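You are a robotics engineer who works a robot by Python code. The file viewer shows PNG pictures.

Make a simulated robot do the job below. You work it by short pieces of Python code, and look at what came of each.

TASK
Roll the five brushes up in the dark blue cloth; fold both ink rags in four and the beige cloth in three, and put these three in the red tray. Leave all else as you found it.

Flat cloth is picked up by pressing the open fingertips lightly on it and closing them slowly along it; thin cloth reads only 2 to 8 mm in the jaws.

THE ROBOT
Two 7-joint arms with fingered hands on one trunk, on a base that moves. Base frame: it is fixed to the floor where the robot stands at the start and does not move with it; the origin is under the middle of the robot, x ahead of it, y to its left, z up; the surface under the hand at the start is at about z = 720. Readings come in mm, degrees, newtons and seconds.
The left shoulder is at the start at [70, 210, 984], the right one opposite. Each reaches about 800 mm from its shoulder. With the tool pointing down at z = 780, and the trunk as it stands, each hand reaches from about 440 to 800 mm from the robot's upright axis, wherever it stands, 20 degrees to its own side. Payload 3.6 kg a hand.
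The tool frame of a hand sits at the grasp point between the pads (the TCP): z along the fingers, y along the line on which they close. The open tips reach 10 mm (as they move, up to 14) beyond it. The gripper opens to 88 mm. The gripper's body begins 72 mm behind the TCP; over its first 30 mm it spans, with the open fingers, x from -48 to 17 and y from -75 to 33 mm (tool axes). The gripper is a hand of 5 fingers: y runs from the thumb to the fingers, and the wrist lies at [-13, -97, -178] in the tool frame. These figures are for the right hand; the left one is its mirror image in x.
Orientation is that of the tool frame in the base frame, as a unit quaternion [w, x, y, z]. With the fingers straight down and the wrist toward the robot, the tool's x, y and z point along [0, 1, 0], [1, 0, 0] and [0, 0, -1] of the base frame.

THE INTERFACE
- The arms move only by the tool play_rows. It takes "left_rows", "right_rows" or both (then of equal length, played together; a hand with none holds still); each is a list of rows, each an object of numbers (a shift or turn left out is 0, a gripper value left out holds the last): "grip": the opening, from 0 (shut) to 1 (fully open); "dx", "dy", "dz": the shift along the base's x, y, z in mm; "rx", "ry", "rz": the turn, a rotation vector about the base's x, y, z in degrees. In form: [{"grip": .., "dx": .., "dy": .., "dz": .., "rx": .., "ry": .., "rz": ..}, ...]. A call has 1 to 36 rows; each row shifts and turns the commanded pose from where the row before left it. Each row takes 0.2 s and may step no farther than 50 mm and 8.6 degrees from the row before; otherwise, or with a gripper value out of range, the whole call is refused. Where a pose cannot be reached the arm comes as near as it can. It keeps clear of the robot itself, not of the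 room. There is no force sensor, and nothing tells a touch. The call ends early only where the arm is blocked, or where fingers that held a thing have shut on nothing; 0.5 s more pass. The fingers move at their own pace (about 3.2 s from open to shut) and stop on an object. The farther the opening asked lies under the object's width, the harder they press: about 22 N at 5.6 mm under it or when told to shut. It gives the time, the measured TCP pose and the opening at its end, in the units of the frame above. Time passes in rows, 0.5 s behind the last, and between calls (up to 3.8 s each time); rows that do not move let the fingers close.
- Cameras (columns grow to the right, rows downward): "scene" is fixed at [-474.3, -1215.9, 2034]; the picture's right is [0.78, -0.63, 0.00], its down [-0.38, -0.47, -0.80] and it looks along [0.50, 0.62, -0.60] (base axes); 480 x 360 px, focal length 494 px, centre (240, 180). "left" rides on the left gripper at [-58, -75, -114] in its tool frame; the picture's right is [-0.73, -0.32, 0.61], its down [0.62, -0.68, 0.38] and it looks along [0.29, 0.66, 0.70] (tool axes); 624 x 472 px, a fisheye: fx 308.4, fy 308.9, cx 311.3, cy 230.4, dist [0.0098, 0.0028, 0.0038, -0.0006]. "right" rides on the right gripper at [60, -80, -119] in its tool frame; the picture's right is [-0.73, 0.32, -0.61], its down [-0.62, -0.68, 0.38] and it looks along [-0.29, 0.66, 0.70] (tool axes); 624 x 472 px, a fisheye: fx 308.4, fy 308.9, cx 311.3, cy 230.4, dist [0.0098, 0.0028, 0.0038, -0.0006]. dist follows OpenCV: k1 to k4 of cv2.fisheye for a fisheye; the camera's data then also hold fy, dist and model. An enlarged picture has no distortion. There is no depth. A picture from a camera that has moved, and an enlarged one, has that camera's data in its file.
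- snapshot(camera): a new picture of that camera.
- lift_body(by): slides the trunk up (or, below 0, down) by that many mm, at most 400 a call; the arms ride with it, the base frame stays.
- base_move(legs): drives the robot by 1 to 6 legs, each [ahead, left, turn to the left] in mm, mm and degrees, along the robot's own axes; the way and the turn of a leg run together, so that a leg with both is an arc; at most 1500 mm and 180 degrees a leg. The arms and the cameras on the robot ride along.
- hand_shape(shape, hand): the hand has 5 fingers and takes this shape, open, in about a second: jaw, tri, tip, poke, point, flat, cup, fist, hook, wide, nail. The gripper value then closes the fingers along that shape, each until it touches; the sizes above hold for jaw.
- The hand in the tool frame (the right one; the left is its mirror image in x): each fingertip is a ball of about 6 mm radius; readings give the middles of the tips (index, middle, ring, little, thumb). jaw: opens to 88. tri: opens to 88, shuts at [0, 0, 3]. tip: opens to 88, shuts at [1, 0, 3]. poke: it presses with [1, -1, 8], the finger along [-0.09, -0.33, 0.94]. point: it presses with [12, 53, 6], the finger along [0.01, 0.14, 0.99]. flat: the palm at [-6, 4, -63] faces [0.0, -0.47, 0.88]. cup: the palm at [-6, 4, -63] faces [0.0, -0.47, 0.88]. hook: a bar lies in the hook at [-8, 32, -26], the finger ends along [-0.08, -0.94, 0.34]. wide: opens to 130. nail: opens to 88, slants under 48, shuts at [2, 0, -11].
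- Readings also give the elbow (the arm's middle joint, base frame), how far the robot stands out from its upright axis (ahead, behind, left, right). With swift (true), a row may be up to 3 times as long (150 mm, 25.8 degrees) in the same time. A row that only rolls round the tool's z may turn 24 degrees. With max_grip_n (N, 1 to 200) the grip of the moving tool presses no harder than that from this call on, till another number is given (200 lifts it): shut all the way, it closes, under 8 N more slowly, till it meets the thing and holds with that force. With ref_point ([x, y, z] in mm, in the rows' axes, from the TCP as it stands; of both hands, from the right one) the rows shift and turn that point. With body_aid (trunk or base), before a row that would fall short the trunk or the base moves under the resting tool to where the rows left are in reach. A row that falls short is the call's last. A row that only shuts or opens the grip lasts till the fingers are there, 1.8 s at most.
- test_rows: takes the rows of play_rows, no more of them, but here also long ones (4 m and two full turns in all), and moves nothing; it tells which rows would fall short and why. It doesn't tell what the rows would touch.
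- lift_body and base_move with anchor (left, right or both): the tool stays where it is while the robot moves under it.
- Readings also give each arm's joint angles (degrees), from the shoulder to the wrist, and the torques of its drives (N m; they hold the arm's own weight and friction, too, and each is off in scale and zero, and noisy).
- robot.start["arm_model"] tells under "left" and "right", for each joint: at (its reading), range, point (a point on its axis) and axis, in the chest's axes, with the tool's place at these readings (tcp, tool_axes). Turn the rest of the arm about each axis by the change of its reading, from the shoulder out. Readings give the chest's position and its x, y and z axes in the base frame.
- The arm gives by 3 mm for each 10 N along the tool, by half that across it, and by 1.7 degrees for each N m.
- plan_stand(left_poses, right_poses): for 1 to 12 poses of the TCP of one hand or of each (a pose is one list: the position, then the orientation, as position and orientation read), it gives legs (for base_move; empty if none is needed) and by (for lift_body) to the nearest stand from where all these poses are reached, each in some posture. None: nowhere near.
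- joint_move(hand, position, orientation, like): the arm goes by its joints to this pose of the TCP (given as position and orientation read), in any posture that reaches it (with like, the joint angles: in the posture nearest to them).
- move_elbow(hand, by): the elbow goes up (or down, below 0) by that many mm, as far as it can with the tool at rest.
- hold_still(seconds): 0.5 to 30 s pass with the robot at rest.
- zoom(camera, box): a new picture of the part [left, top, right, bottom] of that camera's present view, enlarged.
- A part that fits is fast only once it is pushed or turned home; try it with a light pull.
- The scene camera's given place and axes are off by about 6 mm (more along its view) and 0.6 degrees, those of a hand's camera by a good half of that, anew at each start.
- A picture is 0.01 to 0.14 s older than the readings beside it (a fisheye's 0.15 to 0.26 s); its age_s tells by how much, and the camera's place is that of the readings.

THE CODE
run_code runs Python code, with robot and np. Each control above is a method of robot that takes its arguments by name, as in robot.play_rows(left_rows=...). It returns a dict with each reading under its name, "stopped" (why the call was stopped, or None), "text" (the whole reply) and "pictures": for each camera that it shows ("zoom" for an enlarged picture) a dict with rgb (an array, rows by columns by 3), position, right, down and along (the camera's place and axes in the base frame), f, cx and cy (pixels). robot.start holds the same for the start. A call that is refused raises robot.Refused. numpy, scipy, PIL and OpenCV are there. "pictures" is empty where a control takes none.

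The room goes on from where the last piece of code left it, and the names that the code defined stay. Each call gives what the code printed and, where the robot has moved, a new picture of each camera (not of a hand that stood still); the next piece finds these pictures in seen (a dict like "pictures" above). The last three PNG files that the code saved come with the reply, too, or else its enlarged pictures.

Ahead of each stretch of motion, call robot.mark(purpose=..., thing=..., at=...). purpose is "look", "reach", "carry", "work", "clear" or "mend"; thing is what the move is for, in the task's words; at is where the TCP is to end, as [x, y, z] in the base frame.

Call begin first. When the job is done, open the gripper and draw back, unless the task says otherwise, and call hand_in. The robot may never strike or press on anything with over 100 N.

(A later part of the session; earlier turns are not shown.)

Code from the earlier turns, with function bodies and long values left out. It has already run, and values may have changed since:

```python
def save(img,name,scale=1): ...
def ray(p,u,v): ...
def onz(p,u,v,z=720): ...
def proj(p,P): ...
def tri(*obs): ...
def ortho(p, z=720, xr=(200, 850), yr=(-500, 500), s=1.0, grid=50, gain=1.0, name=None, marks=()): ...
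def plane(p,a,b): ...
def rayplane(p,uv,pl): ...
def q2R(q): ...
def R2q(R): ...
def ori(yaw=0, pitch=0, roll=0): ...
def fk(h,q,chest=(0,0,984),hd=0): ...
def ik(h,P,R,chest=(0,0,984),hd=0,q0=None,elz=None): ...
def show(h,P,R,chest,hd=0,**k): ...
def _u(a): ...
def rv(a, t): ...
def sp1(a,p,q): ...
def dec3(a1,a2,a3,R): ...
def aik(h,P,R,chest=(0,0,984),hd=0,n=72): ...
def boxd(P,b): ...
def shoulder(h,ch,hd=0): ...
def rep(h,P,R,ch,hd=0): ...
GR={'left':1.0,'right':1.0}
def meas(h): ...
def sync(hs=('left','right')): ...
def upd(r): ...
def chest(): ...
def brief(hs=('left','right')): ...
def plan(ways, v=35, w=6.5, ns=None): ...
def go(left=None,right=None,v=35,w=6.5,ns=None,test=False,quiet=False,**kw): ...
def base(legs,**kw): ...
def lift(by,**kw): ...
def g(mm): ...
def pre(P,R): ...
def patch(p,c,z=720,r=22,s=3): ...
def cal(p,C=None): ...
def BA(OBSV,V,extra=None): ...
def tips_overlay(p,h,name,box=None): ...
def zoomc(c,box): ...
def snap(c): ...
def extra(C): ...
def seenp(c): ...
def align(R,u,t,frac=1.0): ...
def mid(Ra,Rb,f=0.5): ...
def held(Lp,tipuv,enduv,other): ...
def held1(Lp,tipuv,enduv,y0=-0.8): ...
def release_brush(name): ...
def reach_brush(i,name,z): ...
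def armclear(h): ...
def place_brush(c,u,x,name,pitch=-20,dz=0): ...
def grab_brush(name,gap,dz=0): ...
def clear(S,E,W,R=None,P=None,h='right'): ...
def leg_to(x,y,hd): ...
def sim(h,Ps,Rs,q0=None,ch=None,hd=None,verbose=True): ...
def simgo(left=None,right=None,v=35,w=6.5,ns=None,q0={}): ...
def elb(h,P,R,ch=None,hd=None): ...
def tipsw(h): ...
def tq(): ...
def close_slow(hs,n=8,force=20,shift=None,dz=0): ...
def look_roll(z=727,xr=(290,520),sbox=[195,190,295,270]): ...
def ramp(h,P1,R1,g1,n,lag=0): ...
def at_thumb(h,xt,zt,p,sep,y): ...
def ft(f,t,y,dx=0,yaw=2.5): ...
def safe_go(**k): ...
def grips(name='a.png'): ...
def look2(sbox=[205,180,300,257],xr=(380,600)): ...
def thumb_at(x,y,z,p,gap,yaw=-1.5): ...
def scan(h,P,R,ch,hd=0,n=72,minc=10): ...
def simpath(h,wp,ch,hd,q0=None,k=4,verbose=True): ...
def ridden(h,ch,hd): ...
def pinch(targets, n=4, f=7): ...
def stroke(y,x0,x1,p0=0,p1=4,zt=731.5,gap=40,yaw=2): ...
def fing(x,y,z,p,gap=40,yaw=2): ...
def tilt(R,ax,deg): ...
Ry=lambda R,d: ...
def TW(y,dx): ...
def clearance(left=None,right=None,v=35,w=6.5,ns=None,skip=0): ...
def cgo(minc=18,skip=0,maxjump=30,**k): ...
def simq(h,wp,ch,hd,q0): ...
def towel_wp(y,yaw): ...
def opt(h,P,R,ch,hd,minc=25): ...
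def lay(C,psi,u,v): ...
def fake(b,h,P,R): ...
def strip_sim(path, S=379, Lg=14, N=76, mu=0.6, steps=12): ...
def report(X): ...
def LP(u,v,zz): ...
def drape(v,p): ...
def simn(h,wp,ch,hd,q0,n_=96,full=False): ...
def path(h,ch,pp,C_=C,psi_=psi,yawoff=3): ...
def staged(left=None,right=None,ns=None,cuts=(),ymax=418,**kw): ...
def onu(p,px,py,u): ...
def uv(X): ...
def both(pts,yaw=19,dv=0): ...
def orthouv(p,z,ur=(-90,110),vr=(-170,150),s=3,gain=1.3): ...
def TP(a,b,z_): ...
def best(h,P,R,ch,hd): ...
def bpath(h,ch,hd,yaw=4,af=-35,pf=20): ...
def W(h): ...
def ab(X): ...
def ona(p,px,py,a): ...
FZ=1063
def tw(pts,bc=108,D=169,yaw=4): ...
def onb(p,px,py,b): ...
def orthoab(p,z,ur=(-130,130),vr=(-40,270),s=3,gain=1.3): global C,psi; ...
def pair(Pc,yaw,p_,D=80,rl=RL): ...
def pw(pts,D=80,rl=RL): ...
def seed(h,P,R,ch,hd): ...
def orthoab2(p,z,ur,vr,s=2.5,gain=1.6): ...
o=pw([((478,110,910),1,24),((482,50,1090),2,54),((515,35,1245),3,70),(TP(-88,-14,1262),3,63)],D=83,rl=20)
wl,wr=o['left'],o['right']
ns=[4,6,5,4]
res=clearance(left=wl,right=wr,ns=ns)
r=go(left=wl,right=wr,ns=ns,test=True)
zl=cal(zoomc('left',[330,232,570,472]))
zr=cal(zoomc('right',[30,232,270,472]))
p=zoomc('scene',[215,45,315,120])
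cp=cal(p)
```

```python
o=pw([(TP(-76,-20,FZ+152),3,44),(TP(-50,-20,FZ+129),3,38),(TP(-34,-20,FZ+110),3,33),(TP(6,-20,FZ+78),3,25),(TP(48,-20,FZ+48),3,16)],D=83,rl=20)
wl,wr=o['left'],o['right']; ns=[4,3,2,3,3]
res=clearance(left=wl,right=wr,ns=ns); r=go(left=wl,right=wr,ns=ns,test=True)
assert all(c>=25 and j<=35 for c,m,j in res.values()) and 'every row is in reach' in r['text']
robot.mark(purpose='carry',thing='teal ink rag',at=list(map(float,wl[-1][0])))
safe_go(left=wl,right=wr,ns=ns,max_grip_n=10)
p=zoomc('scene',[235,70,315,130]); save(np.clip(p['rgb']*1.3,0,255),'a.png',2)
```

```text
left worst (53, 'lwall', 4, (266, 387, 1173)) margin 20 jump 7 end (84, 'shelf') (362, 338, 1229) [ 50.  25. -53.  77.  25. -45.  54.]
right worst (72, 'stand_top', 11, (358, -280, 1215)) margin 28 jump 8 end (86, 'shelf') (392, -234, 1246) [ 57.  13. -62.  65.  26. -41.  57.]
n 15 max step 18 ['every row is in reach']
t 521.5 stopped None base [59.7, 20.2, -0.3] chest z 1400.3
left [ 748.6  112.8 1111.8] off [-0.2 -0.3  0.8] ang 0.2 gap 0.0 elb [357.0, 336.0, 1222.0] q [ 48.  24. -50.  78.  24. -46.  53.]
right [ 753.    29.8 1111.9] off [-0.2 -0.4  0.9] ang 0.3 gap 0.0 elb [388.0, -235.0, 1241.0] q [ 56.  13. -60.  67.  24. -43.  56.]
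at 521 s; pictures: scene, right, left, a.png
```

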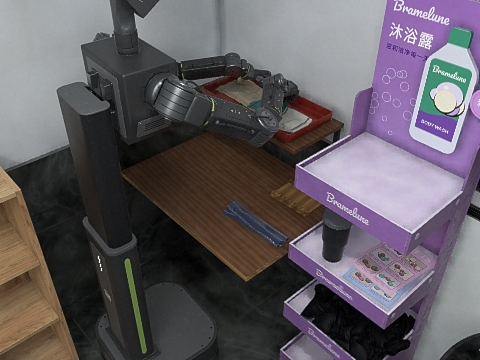

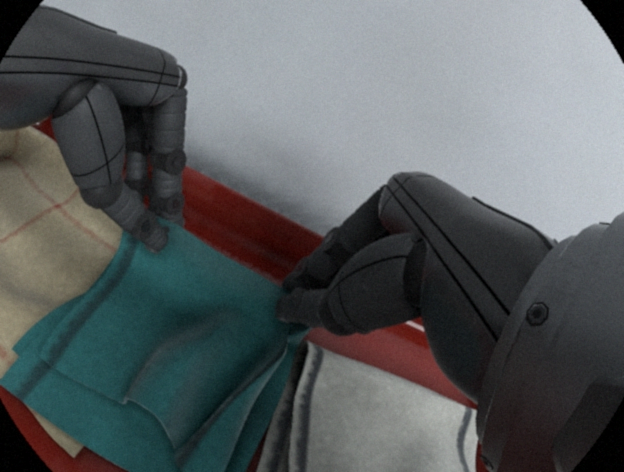

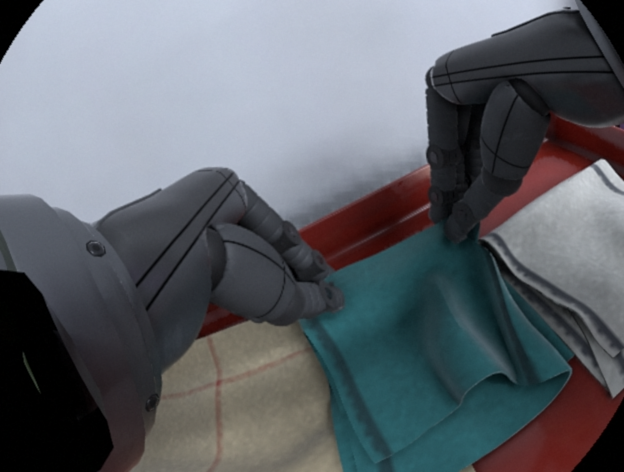

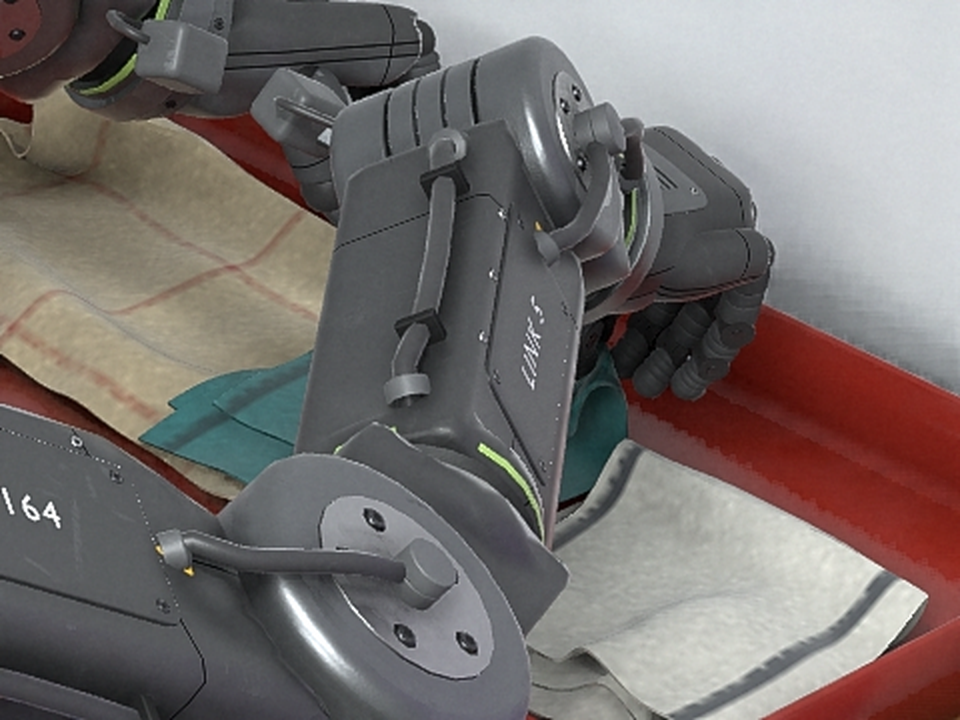

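```python
o=pw([(TP(63,-20,FZ+35),3,11)],D=83,rl=19)
robot.mark(purpose='carry',thing='teal ink rag',at=list(map(float,o['left'][-1][0])))
cgo(left=o['left'],right=o['right'],ns=[2],minc=25)
o=pw([(TP(76,-20,FZ+35),3,11),(TP(50,-15,FZ+92),3,22)],D=83,rl=19)
robot.mark(purpose='clear',thing='teal ink rag',at=list(map(float,o['left'][-1][0])))
r=robot.play_rows(left_rows=[dict(grip=g(20))],right_rows=[dict(grip=g(20))]); upd(r); GR['left']=GR['right']=g(20)
cgo(left=o['left'],right=o['right'],ns=[2,3],minc=25)
zl=cal(zoomc('left',[200,172,600,472])); zr=cal(zoomc('right',[0,172,400,472]))
save(np.hstack([np.clip(zl['rgb']*1.7,0,255),np.clip(zr['rgb']*1.7,0,255)]),'a.png')
```

```text
left worst (83, 'shelf', 0, (360, 333, 1222)) margin 35 jump 5 end (85, 'shelf') (377, 317, 1238) [ 53.  21. -52.  67.  32. -46.  48.]
right worst (85, 'shelf', 2, (402, -206, 1259)) margin 30 jump 6 end (85, 'shelf') (402, -206, 1259) [ 60.   7. -61.  53.  34. -41.  48.]
t 522.4 stopped None base [59.7, 20.2, -0.3] chest z 1400.3
left [ 764.3  113.  1098.5] off [ 0.5 -0.9  0.5] ang 0.3 gap 0.0 elb [374.0, 318.0, 1235.0] q [ 52.  21. -51.  69.  30. -47.  48.]
right [ 768.6   31.2 1098.8] off [0.4 0.2 0.8] ang 0.2 gap 0.0 elb [400.0, -211.0, 1257.0] q [ 60.   8. -61.  56.  32. -42.  50.]
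left worst (83, 'shelf', 3, (375, 312, 1233)) margin 33 jump 9 end (107, 'lwall') (357, 343, 1225) [ 48.  26. -47.  83.  20. -48.  53.]
right worst (85, 'shelf', 0, (402, -206, 1259)) margin 27 jump 10 end (92, 'stand_top') (388, -234, 1241) [ 55.  12. -56.  72.  18. -45.  57.]
t 526.0 stopped None base [59.7, 20.2, -0.3] chest z 1400.1
left [ 750.5  117.8 1156.1] off [-0.1 -0.4  1.1] ang 0.3 gap 20.5 elb [357.0, 348.0, 1228.0] q [ 49.  27. -49.  85.  19. -48.  56.]
right [ 754.1   34.8 1155.8] off [-0.8 -0.5  0.8] ang 0.5 gap 21.2 elb [391.0, -243.0, 1248.0] q [ 57.  14. -60.  74.  18. -46.  61.]
at 526 s; pictures: scene, right, left, a.png
```

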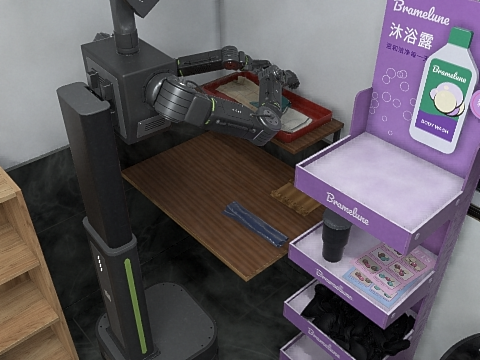

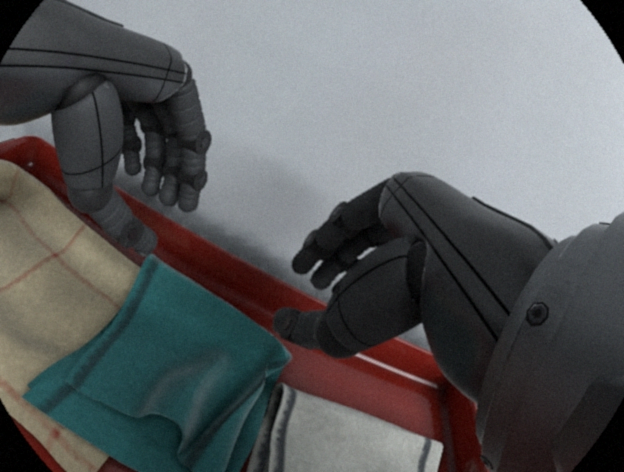

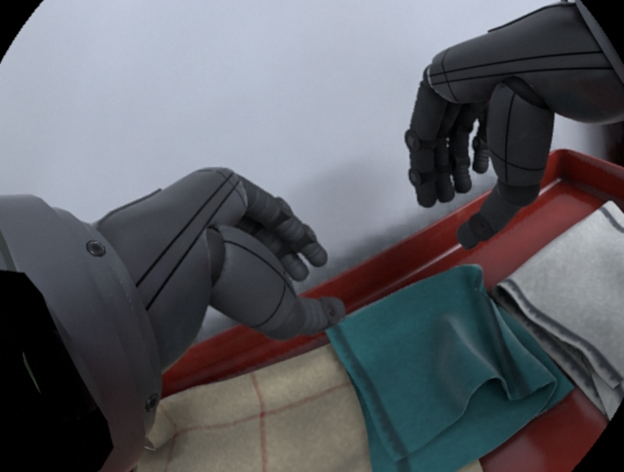

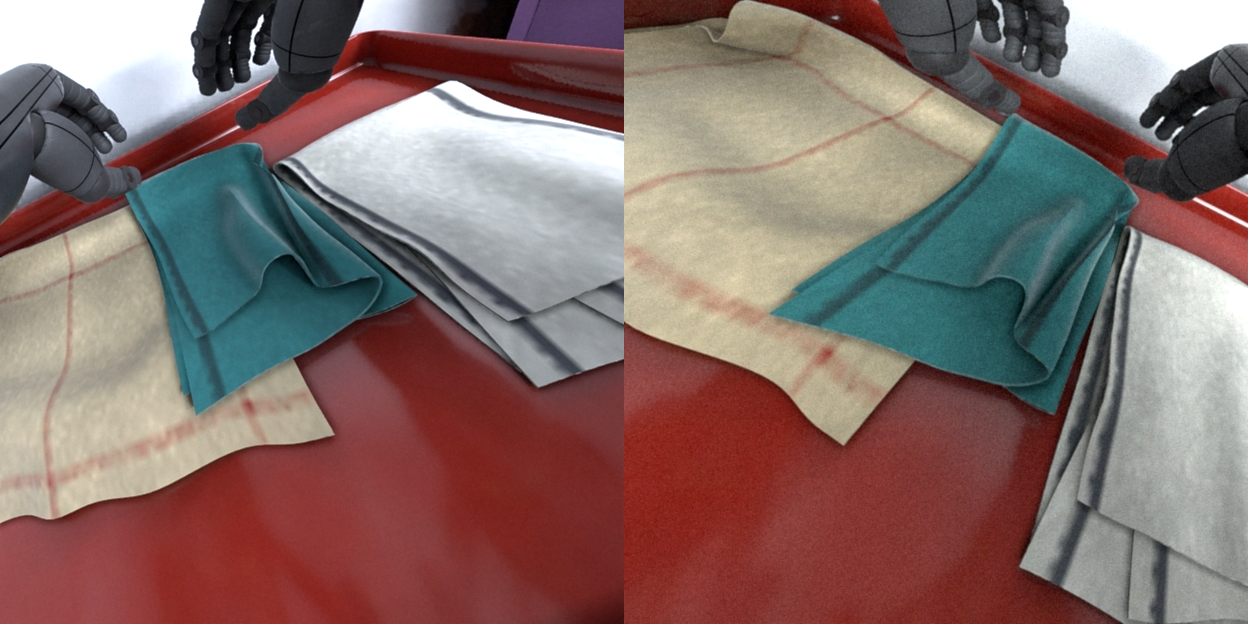

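```python
for nm,a,b in (('teal pleat',(285,256),(1008,279)),('ply1 L',(197,339),(875,265)),('ply2 L',(197,415),(770,313)),('back R',(415,296),(1054,413)),('teal crest L',(125,193),(1015,114)),('white crest L',(276,166),(1128,228)),('top R',(382,284),(1046,378))):
    r_=tri((zl,*a),(zr,b[0]-624,b[1])); print(nm,r_[1], ab(r_[0]))
pS=cal(zoomc('scene',[205,65,285,125])); save(np.clip(pS['rgb']*1.3,0,255),'b.png',2)
save(orthoab2(zr,1072,(-130,130),(-130,265),s=2.5,gain=1.7),'a.png')
```

```text
teal pleat [0.8, 0.8] [ -21.4  -26.8 1115. ]
ply1 L [1.2, 1.2] [ -24.2   30.2 1082.5]
ply2 L [1.0, 1.0] [ -47.    42.6 1084. ]
back R [0.9, 0.9] [ -41.5  -70.6 1078. ]
teal crest L [0.1, 0.1] [  80.    40.8 1096.9]
white crest L [1.0, 1.0] [  50.   -79.7 1077.1]
top R [0.8, 0.8] [ -35.4  -60.9 1085.7]
at 526 s; pictures: b.png, a.png
```

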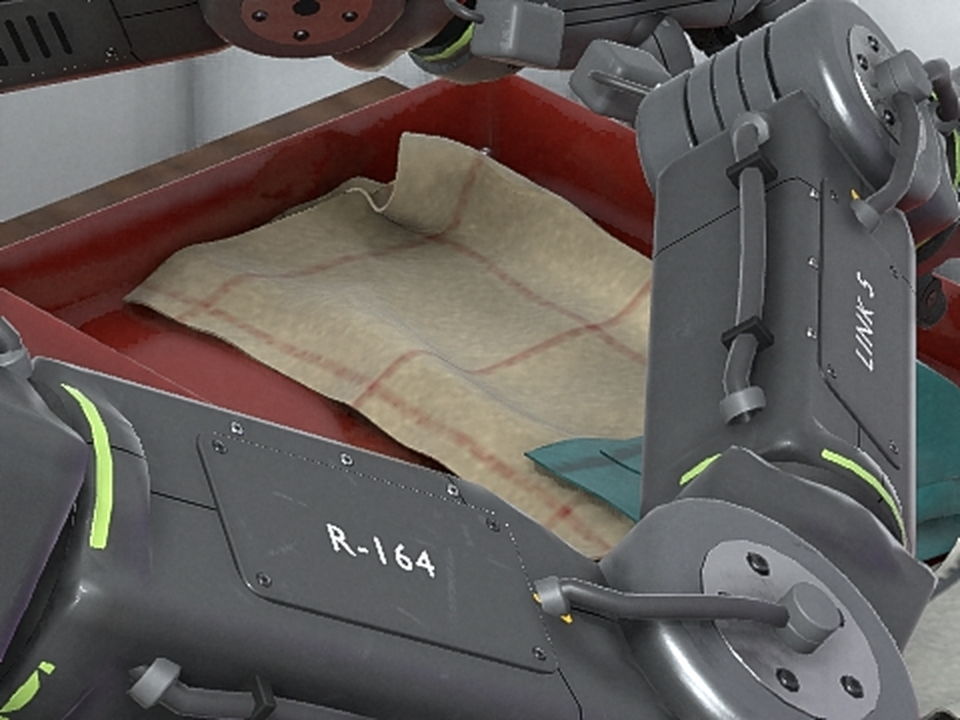

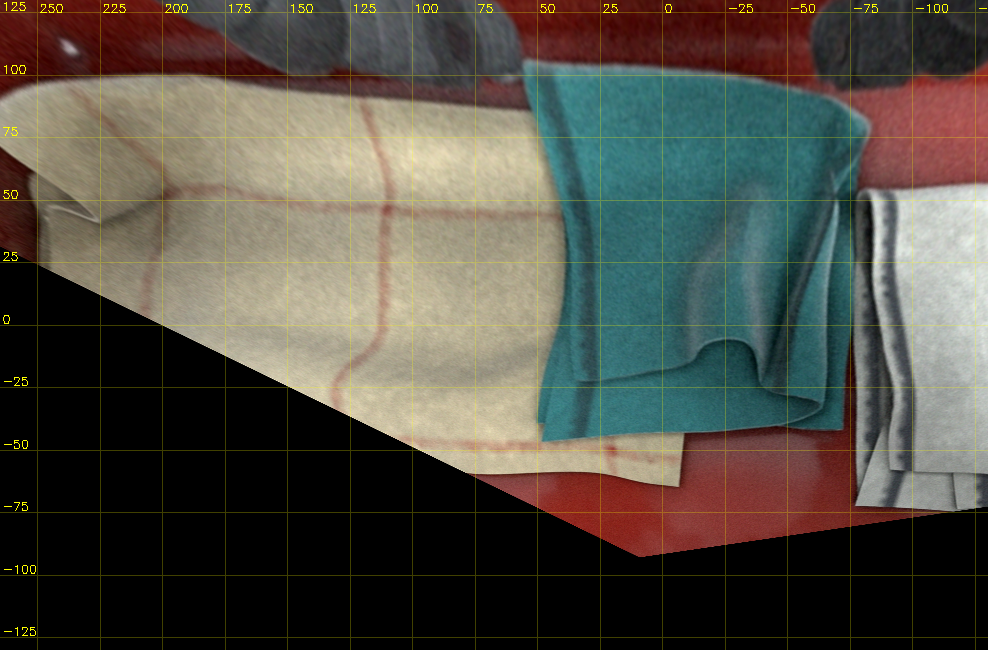

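```python
for nm,a,b in (('corner top',(742,1),(403,135)),('kink',(716,43),(381,212)),('cross',(778,58),(440,233)),('crest',(812,20),(484,155))):
    r_=tri((zr,a[0]-624,a[1]),(pS,b[0]/2,b[1]/2)); print(nm,r_[1], ab(r_[0]))
wr=[(TP(46,-26,FZ+62),ori(3,16,4),0.0),(TP(44,-20,FZ+29),ori(3,12,0),0.0),(TP(-24,-20,FZ+31),ori(3,14,0),0.0),(TP(-40,-24,FZ+80),ori(3,26,0),g(10))]
wl=[(TP(30,150,FZ+80),ori(3,24,-8),g(10)),(TP(28,205,FZ+45),ori(3,22,0),g(10)),(TP(78,205,FZ+30),ori(3,20,0),g(10)),(TP(40,190,FZ+85),ori(3,30,0),g(10))]
clearance(left=wl,right=wr,ns=[4,3,6,3]); go(left=wl,right=wr,ns=[4,3,6,3],test=True)
```

```text
corner top [1.3, 1.3] [  54.8  219.9 1100.8]
kink [0.9, 0.9] [  35.3  209.9 1080.3]
cross [0.7, 0.7] [  50.2  195.1 1072.5]
crest [1.6, 1.6] [  70.   194.2 1097.8]
left worst (10, 'lwall', 6, (300, 430, 1239)) margin 33 jump 9 end (18, 'lwall') (301, 422, 1230) [ 40.  43. -43.  93.   8. -47.  53.]
right worst (69, 'shelf', 10, (399, -176, 1253)) margin 6 jump 6 end (94, 'stand_top') (389, -229, 1241) [ 57.  12. -75.  91.  -2. -75.  74.]
n 16 max step 37 ['every row is in reach']
at 526 s; pictures: scene
```

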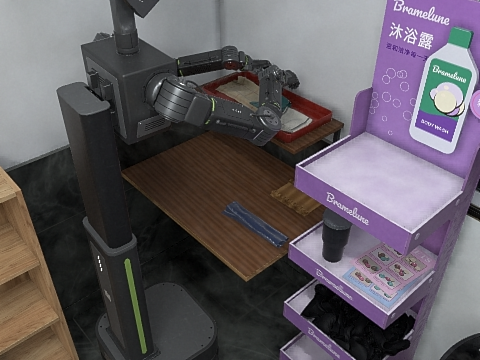

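```python
wr=[(TP(46,-26,FZ+62),ori(3,16,8),0.0),(TP(44,-20,FZ+29),ori(3,12,4),0.0),(TP(-24,-20,FZ+31),ori(3,16,4),0.0),(TP(-34,-24,FZ+80),ori(3,27,8),0.0)]
wl=[(TP(32,150,FZ+75),ori(14,24,-6),0.0),(TP(32,192,FZ+27),ori(22,24,0),0.0),(TP(84,192,FZ+25),ori(22,22,0),0.0),(TP(55,175,FZ+85),ori(18,32,0),0.0)]
ns=[4,3,6,3]
res=clearance(left=wl,right=wr,ns=ns); r=go(left=wl,right=wr,ns=ns,test=True)
```

```text
left worst (45, 'lwall', 5, (320, 397, 1223)) margin 17 jump 8 end (61, 'lwall') (331, 383, 1223) [ 44.  34. -48.  88.  -8. -62.  68.]
right worst (69, 'shelf', 13, (383, -212, 1228)) margin 14 jump 6 end (83, 'stand_top') (373, -241, 1220) [ 51.  14. -68.  93.  -3. -66.  73.]
n 16 max step 39 ['every row is in reach']
at 526 s; pictures: scene
```

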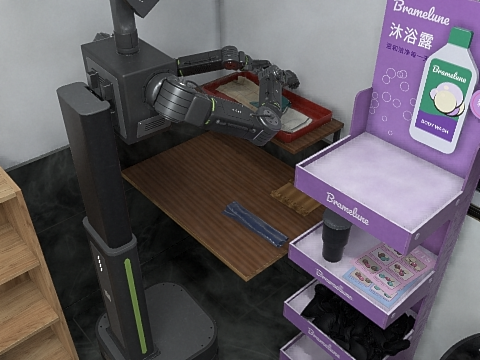

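```python
assert all(c>=25 and j<=35 for c,m,j in res.values())
robot.mark(purpose='work',thing='teal ink rag and beige cloth',at=list(map(float,wr[2][0])))
staged(left=wl,right=wr,ns=ns,cuts=(7,),ymax=420,max_grip_n=10)
zl=cal(zoomc('left',[250,172,624,472])); zr=cal(zoomc('right',[0,172,400,472]))
save(np.hstack([np.clip(zl['rgb']*1.7,0,255),np.clip(zr['rgb']*1.7,0,255)]),'a.png')
pS=cal(zoomc('scene',[205,65,305,140])); save(np.clip(pS['rgb']*1.3,0,255),'b.png',2)
```

```text
t 528.8 stopped None base [59.7, 20.2, -0.3] chest z 1400.0
left [ 724.   282.3 1090.7] off [ 0.4 -0.1  0.7] ang 0.2 gap 0.0 elb [316.0, 384.0, 1209.0] q [ 40.  34. -48.  87.  -5. -65.  68.]
right [ 746.8   72.  1092.8] off [-0.2  0.6  0.8] ang 0.3 gap 0.0 elb [401.0, -162.0, 1260.0] q [ 60.  -0. -65.  55.  15. -56.  58.]
t 531.5 stopped None base [59.7, 20.2, -0.3] chest z 1399.8
left [ 747.8  266.4 1149.2] off [ 0.3 -0.3  1.2] ang 0.3 gap 0.0 elb [329.0, 383.0, 1222.0] q [ 44.  34. -48.  89.  -8. -63.  68.]
right [ 668.9   62.7 1144.4] off [-0.4 -0.5  1.4] ang 0.4 gap 0.0 elb [371.0, -242.0, 1217.0] q [ 51.  14. -67.  94.  -4. -67.  72.]
at 534 s; pictures: scene, right, left, a.png, b.png
```

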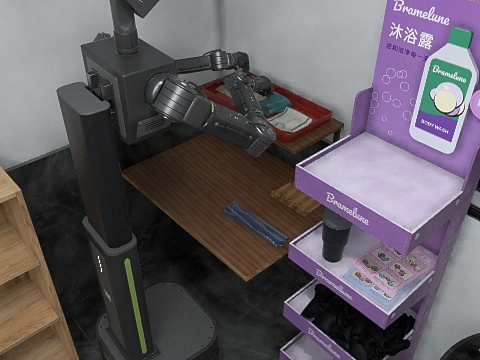

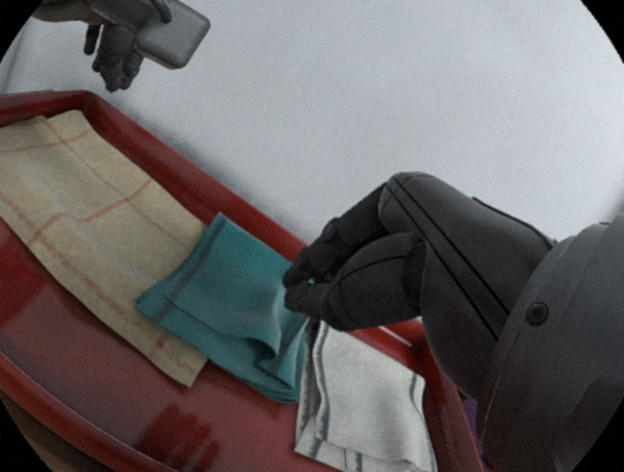

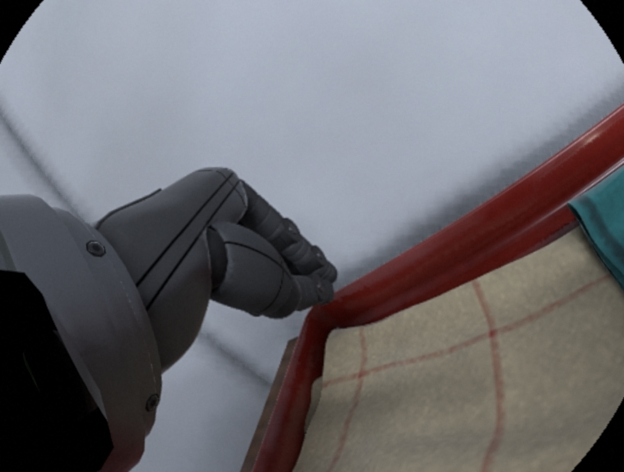

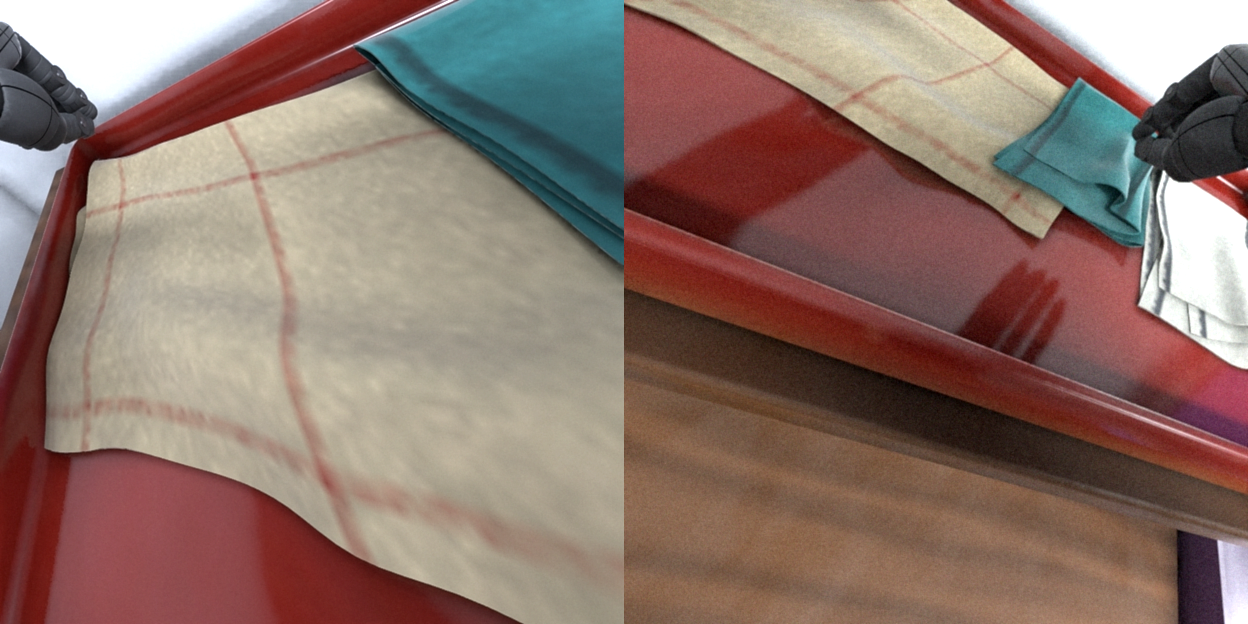

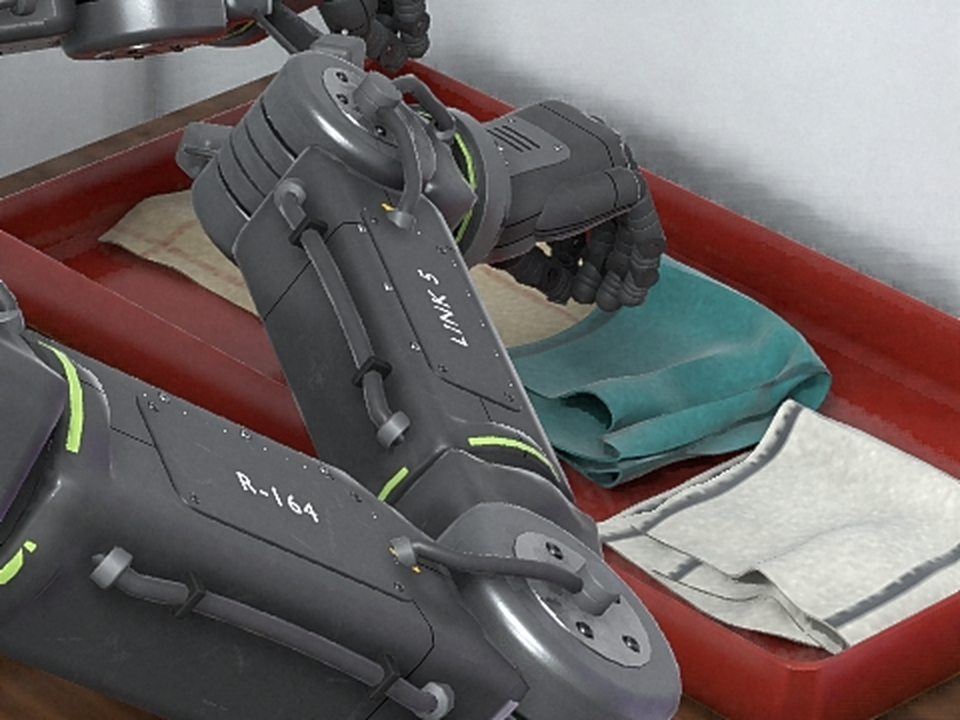

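```python
zr=cal(zoomc('right',[130,200,340,410])); save(np.clip(zr['rgb']*1.7,0,255),'a.png',1.4)
cr=cal(snap('right'))
for nm,a,b in (('pleat top',(263,341),(592,393)),('back R',(298,402),(612,487))):
    r_=tri((cr,*a),(pS,b[0]/2,b[1]/2)); print(nm,r_[1], ab(r_[0]))
wl=[((620,215,1165),ori(8,48,-4),g(45)),((500,190,1130),ori(2,56,-3),g(88)),((420,185,1030),ori(0,50,0),g(88))]
wr=[((580,5,1160),ori(2,46,6),g(45)),((495,-60,1125),ori(0,54,3),g(88)),((420,-110,1030),ori(0,50,0),g(88))]
res=clearance(left=wl,right=wr,ns=[5,5,5]); r=go(left=wl,right=wr,ns=[5,5,5],test=True)
```

```text
pleat top [0.8, 0.8] [ -22.1  -32.8 1089.3]
back R [3.7, 3.7] [ -44.9  -71.5 1073.4]
left worst (-23, 'lwall', 11, (160, 463, 1201)) margin 10 jump 9 end (-10, 'lwall') (127, 450, 1184) [ -5.  51. -67. 121. -79. -71. 107.]
right worst (74, 'stand_top', 2, (350, -271, 1201)) margin 7 jump 7 end (238, 'stand_top') (135, -387, 1162) [ -1.  45. -71. 120. -78. -73. 103.]
n 15 max step 30 ['every row is in reach']
at 538 s; pictures: scene, a.png
```

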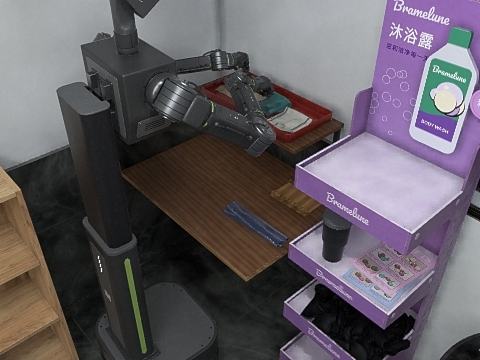

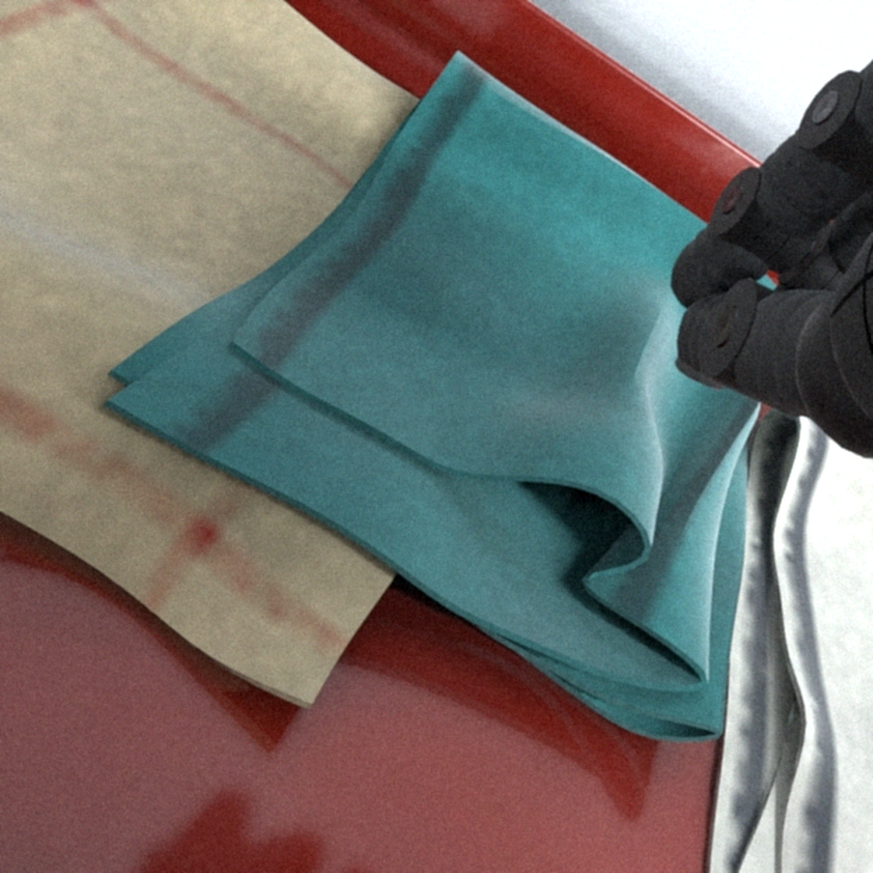

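```python
best_=None
for yl,yaw,p_,rl in ((120,15,58,-10),(100,10,62,-15),(110,22,62,0),(80,12,66,-8)):
    wl=[((630,(266+yl)/2-15,1170),ori(18,48,rl/2),g(45)),((515,yl+10,1140),ori(yaw,p_,rl),g(88)),((465,yl,1075),ori(yaw,p_,rl),g(88))]
    wr=[((585,-15,1162),ori(2,48,8),g(45)),((505,-85,1135),ori(-4,60,8),g(88)),((460,-110,1075),ori(-4,60,8),g(88))]
    print((yl,yaw,p_,rl)); res=clearance(left=wl,right=wr,ns=[5,5,4])
    sc=min(c for c,m,j in res.values())
    if max(j for c,m,j in res.values())<=30 and (best_ is None or sc>best_[0]): best_=(sc,wl,wr)
sc,wl,wr=best_; print(sc); r=go(left=wl,right=wr,ns=[5,5,4],test=True)
```

```text
(120, 15, 58, -10)
left worst (52, 'lwall', 2, (309, 388, 1205)) margin 7 jump 8 end (69, 'lwall') (135, 371, 1126) [ -2.  32. -62. 117. -84. -73. 100.]
right worst (75, 'stand_top', 1, (358, -261, 1207)) margin 7 jump 8 end (199, 'stand_top') (173, -396, 1175) [ 10.  47. -76. 120. -81. -74. 111.]
(100, 10, 62, -15)
left worst (39, 'lwall', 10, (196, 401, 1152)) margin 8 jump 8 end (50, 'lwall') (164, 390, 1139) [  5.  36. -70. 114. -87. -71. 110.]
right worst (75, 'stand_top', 1, (358, -261, 1207)) margin 7 jump 8 end (199, 'stand_top') (173, -396, 1175) [ 10.  47. -76. 120. -81. -74. 111.]
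(110, 22, 62, 0)
left worst (58, 'lwall', 1, (322, 384, 1214)) margin 2 jump 10 end (167, 'lwall') (90, 273, 1098) [ -11.   12.  -50.  107. -100.  -73.   92.]
right worst (75, 'stand_top', 1, (358, -261, 1207)) margin 7 jump 8 end (199, 'stand_top') (173, -396, 1175) [ 10.  47. -76. 120. -81. -74. 111.]
(80, 12, 66, -8)
left worst (57, 'lwall', 2, (313, 383, 1205)) margin 5 jump 9 end (103, 'lwall') (144, 337, 1111) [ -0.  25. -65. 108. -95. -74. 103.]
right worst (75, 'stand_top', 1, (358, -261, 1207)) margin 7 jump 8 end (199, 'stand_top') (173, -396, 1175) [ 10.  47. -76. 120. -81. -74. 111.]
58
n 14 max step 34 ['every row is in reach']
at 540 s; pictures: scene
```

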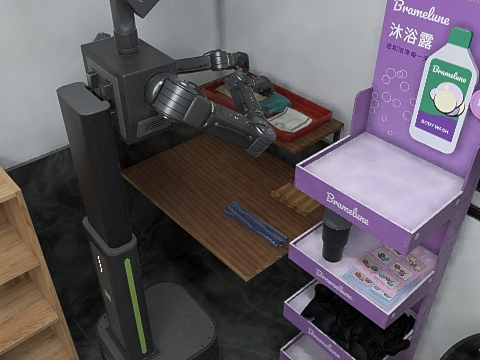

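```python
yl,yaw,p_,rl=120,15,58,-10
wl=[((630,(266+yl)/2-15,1172),ori(18,48,rl/2),g(45)),((515,yl+10,1142),ori(yaw,p_,rl),g(88)),((465,yl,1080),ori(yaw,p_,rl),g(88))]
wr=[((585,-15,1165),ori(2,48,8),g(45)),((505,-85,1138),ori(-4,60,8),g(88)),((460,-110,1080),ori(-4,60,8),g(88))]
res=clearance(left=wl,right=wr,ns=[5,5,4]); r=go(left=wl,right=wr,ns=[5,5,4],test=True)
assert all(c>=30 and j<=30 for c,m,j in res.values()) and 'every row is in reach' in r['text']
robot.mark(purpose='clear',thing='red tray',at=[465,120,1080])
staged(left=wl,right=wr,ns=[5,5,4],cuts=(7,),ymax=420,max_grip_n=200)
pS=cal(zoomc('scene',[200,62,340,167])); save(np.clip(pS['rgb']*1.2,0,255),'a.png',2)
pB=cal(zoomc('scene',[205,170,335,267.5])); save(np.clip(pB['rgb']*1.3,0,255),'b.png',2)
```

```text
left worst (52, 'lwall', 2, (309, 388, 1205)) margin 7 jump 8 end (67, 'lwall') (138, 373, 1127) [ -2.  32. -62. 118. -83. -73.  99.]
right worst (74, 'stand_top', 2, (345, -281, 1200)) margin 7 jump 8 end (200, 'stand_top') (169, -397, 1175) [  8.  47. -74. 121. -81. -73. 110.]
n 14 max step 33 ['every row is in reach']
t 544.8 stopped None base [59.7, 20.2, -0.3] chest z 1399.8
left [ 579.9  153.  1166.9] off [-0.6 -1.   1.2] ang 0.4 gap 82.8 elb [208.0, 355.0, 1129.0] q [ 12.  28. -45. 123. -52. -69.  73.]
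right [ 550.9  -47.1 1160.3] off [-0.4 -0.9  1. ] ang 0.2 gap 86.2 elb [258.0, -360.0, 1178.0] q [ 28.  38. -70. 126. -48. -69.  88.]
t 547.6 stopped None base [59.7, 20.2, -0.3] chest z 1400.5
left [ 464.8  120.4 1081.3] off [-0.2  0.4  1.3] ang 0.4 gap 82.8 elb [109.0, 358.0, 1121.0] q [ -8.  29. -55. 118. -86. -67.  98.]
right [ 459.7 -109.9 1080.9] off [-0.3  0.1  0.9] ang 0.4 gap 86.2 elb [146.0, -390.0, 1167.0] q [  2.  45. -66. 121. -84. -69. 109.]
at 548 s; pictures: scene, right, left, a.png, b.png
```

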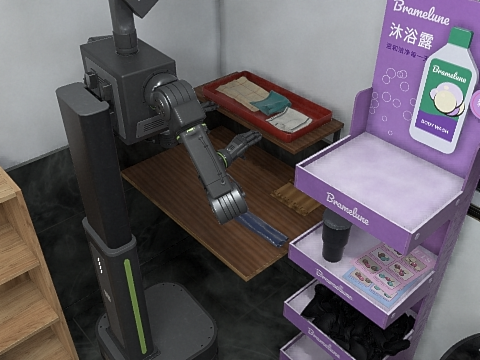

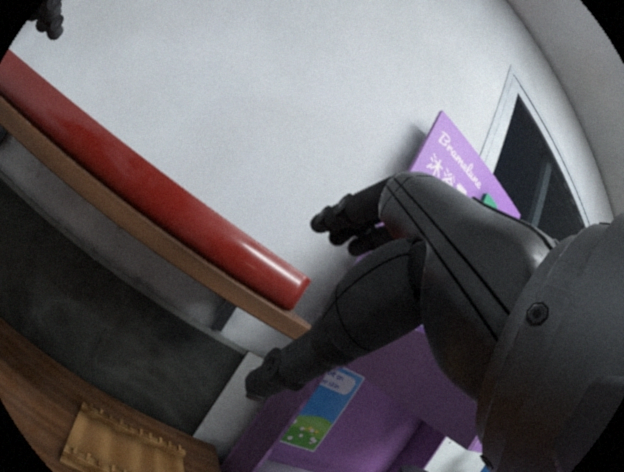

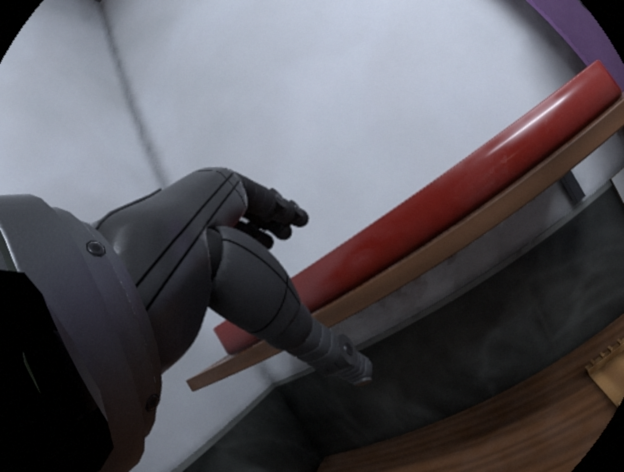

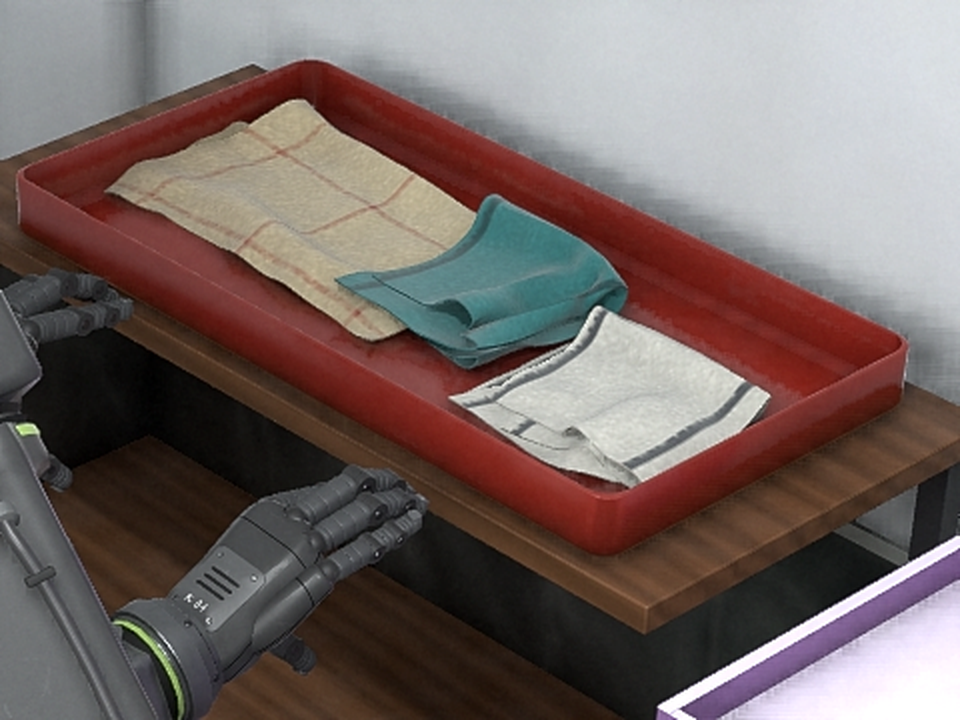

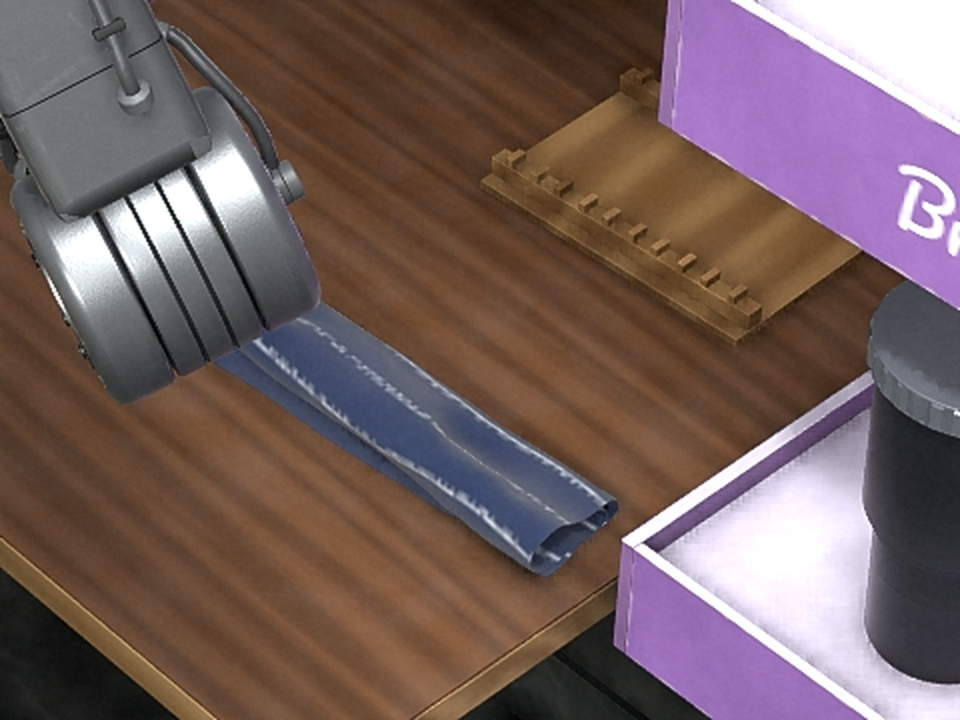

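```python
s0=robot.start['pictures']['scene']['rgb']; s1=snap('scene')['rgb']
save(np.hstack([s0,s1]),'a.png',1.6)
for nm,a,b in (('near R',603,495),('far R',905,340),('far L',312,60),('near L',18,175)):
    print(nm,onz(pS,a/2,b/2,1098).round(0))
save(orthoab2(pS,1072,(-140,140),(-275,275),s=1.8,gain=1.2),'b.png')
```

```text
near R [ 594. -159. 1098.]
far R [ 837. -144. 1098.]
far L [ 805.  338. 1098.]
near L [ 565.  323. 1098.]
at 548 s; pictures: a.png, b.png
```

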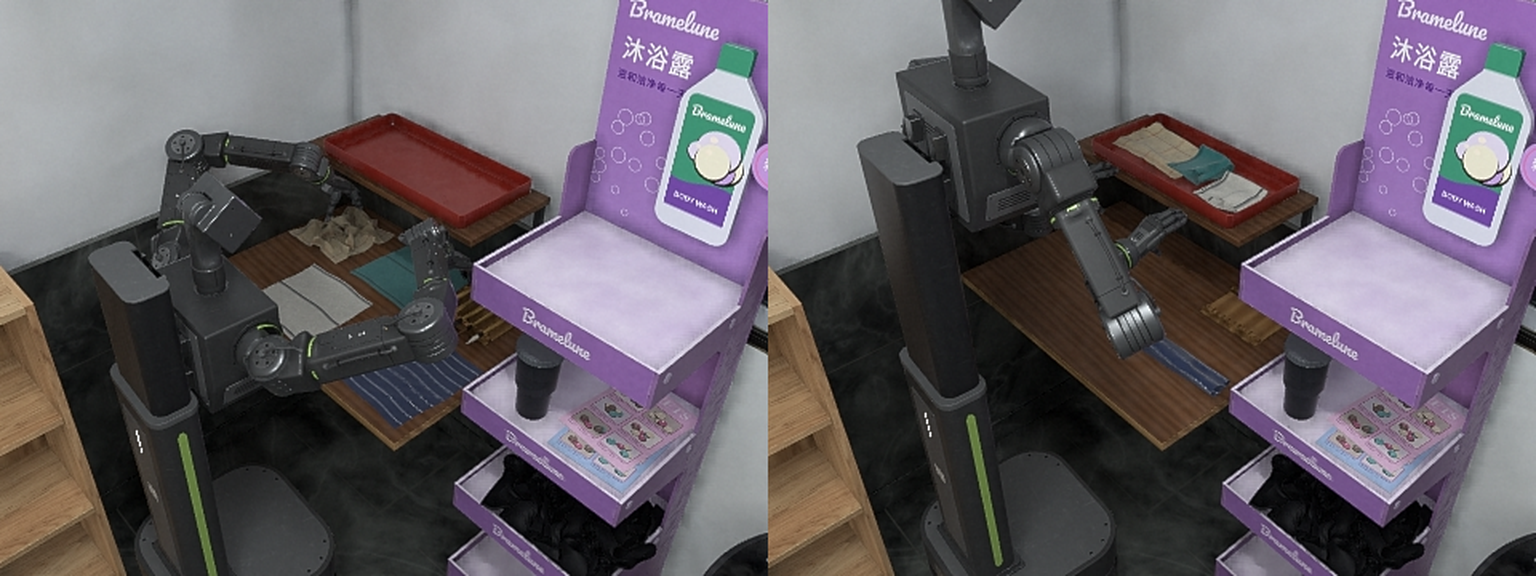

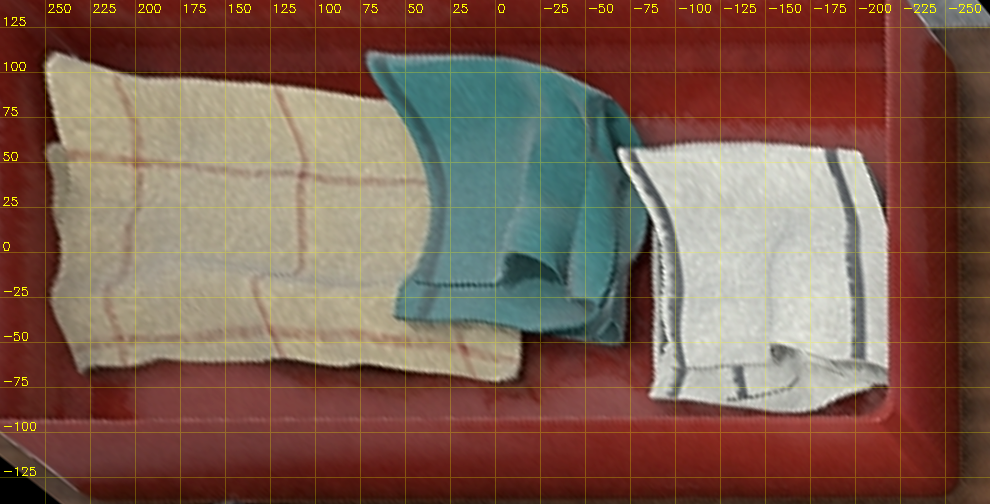

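Request:
hand_in()

```text
Handed in.
```

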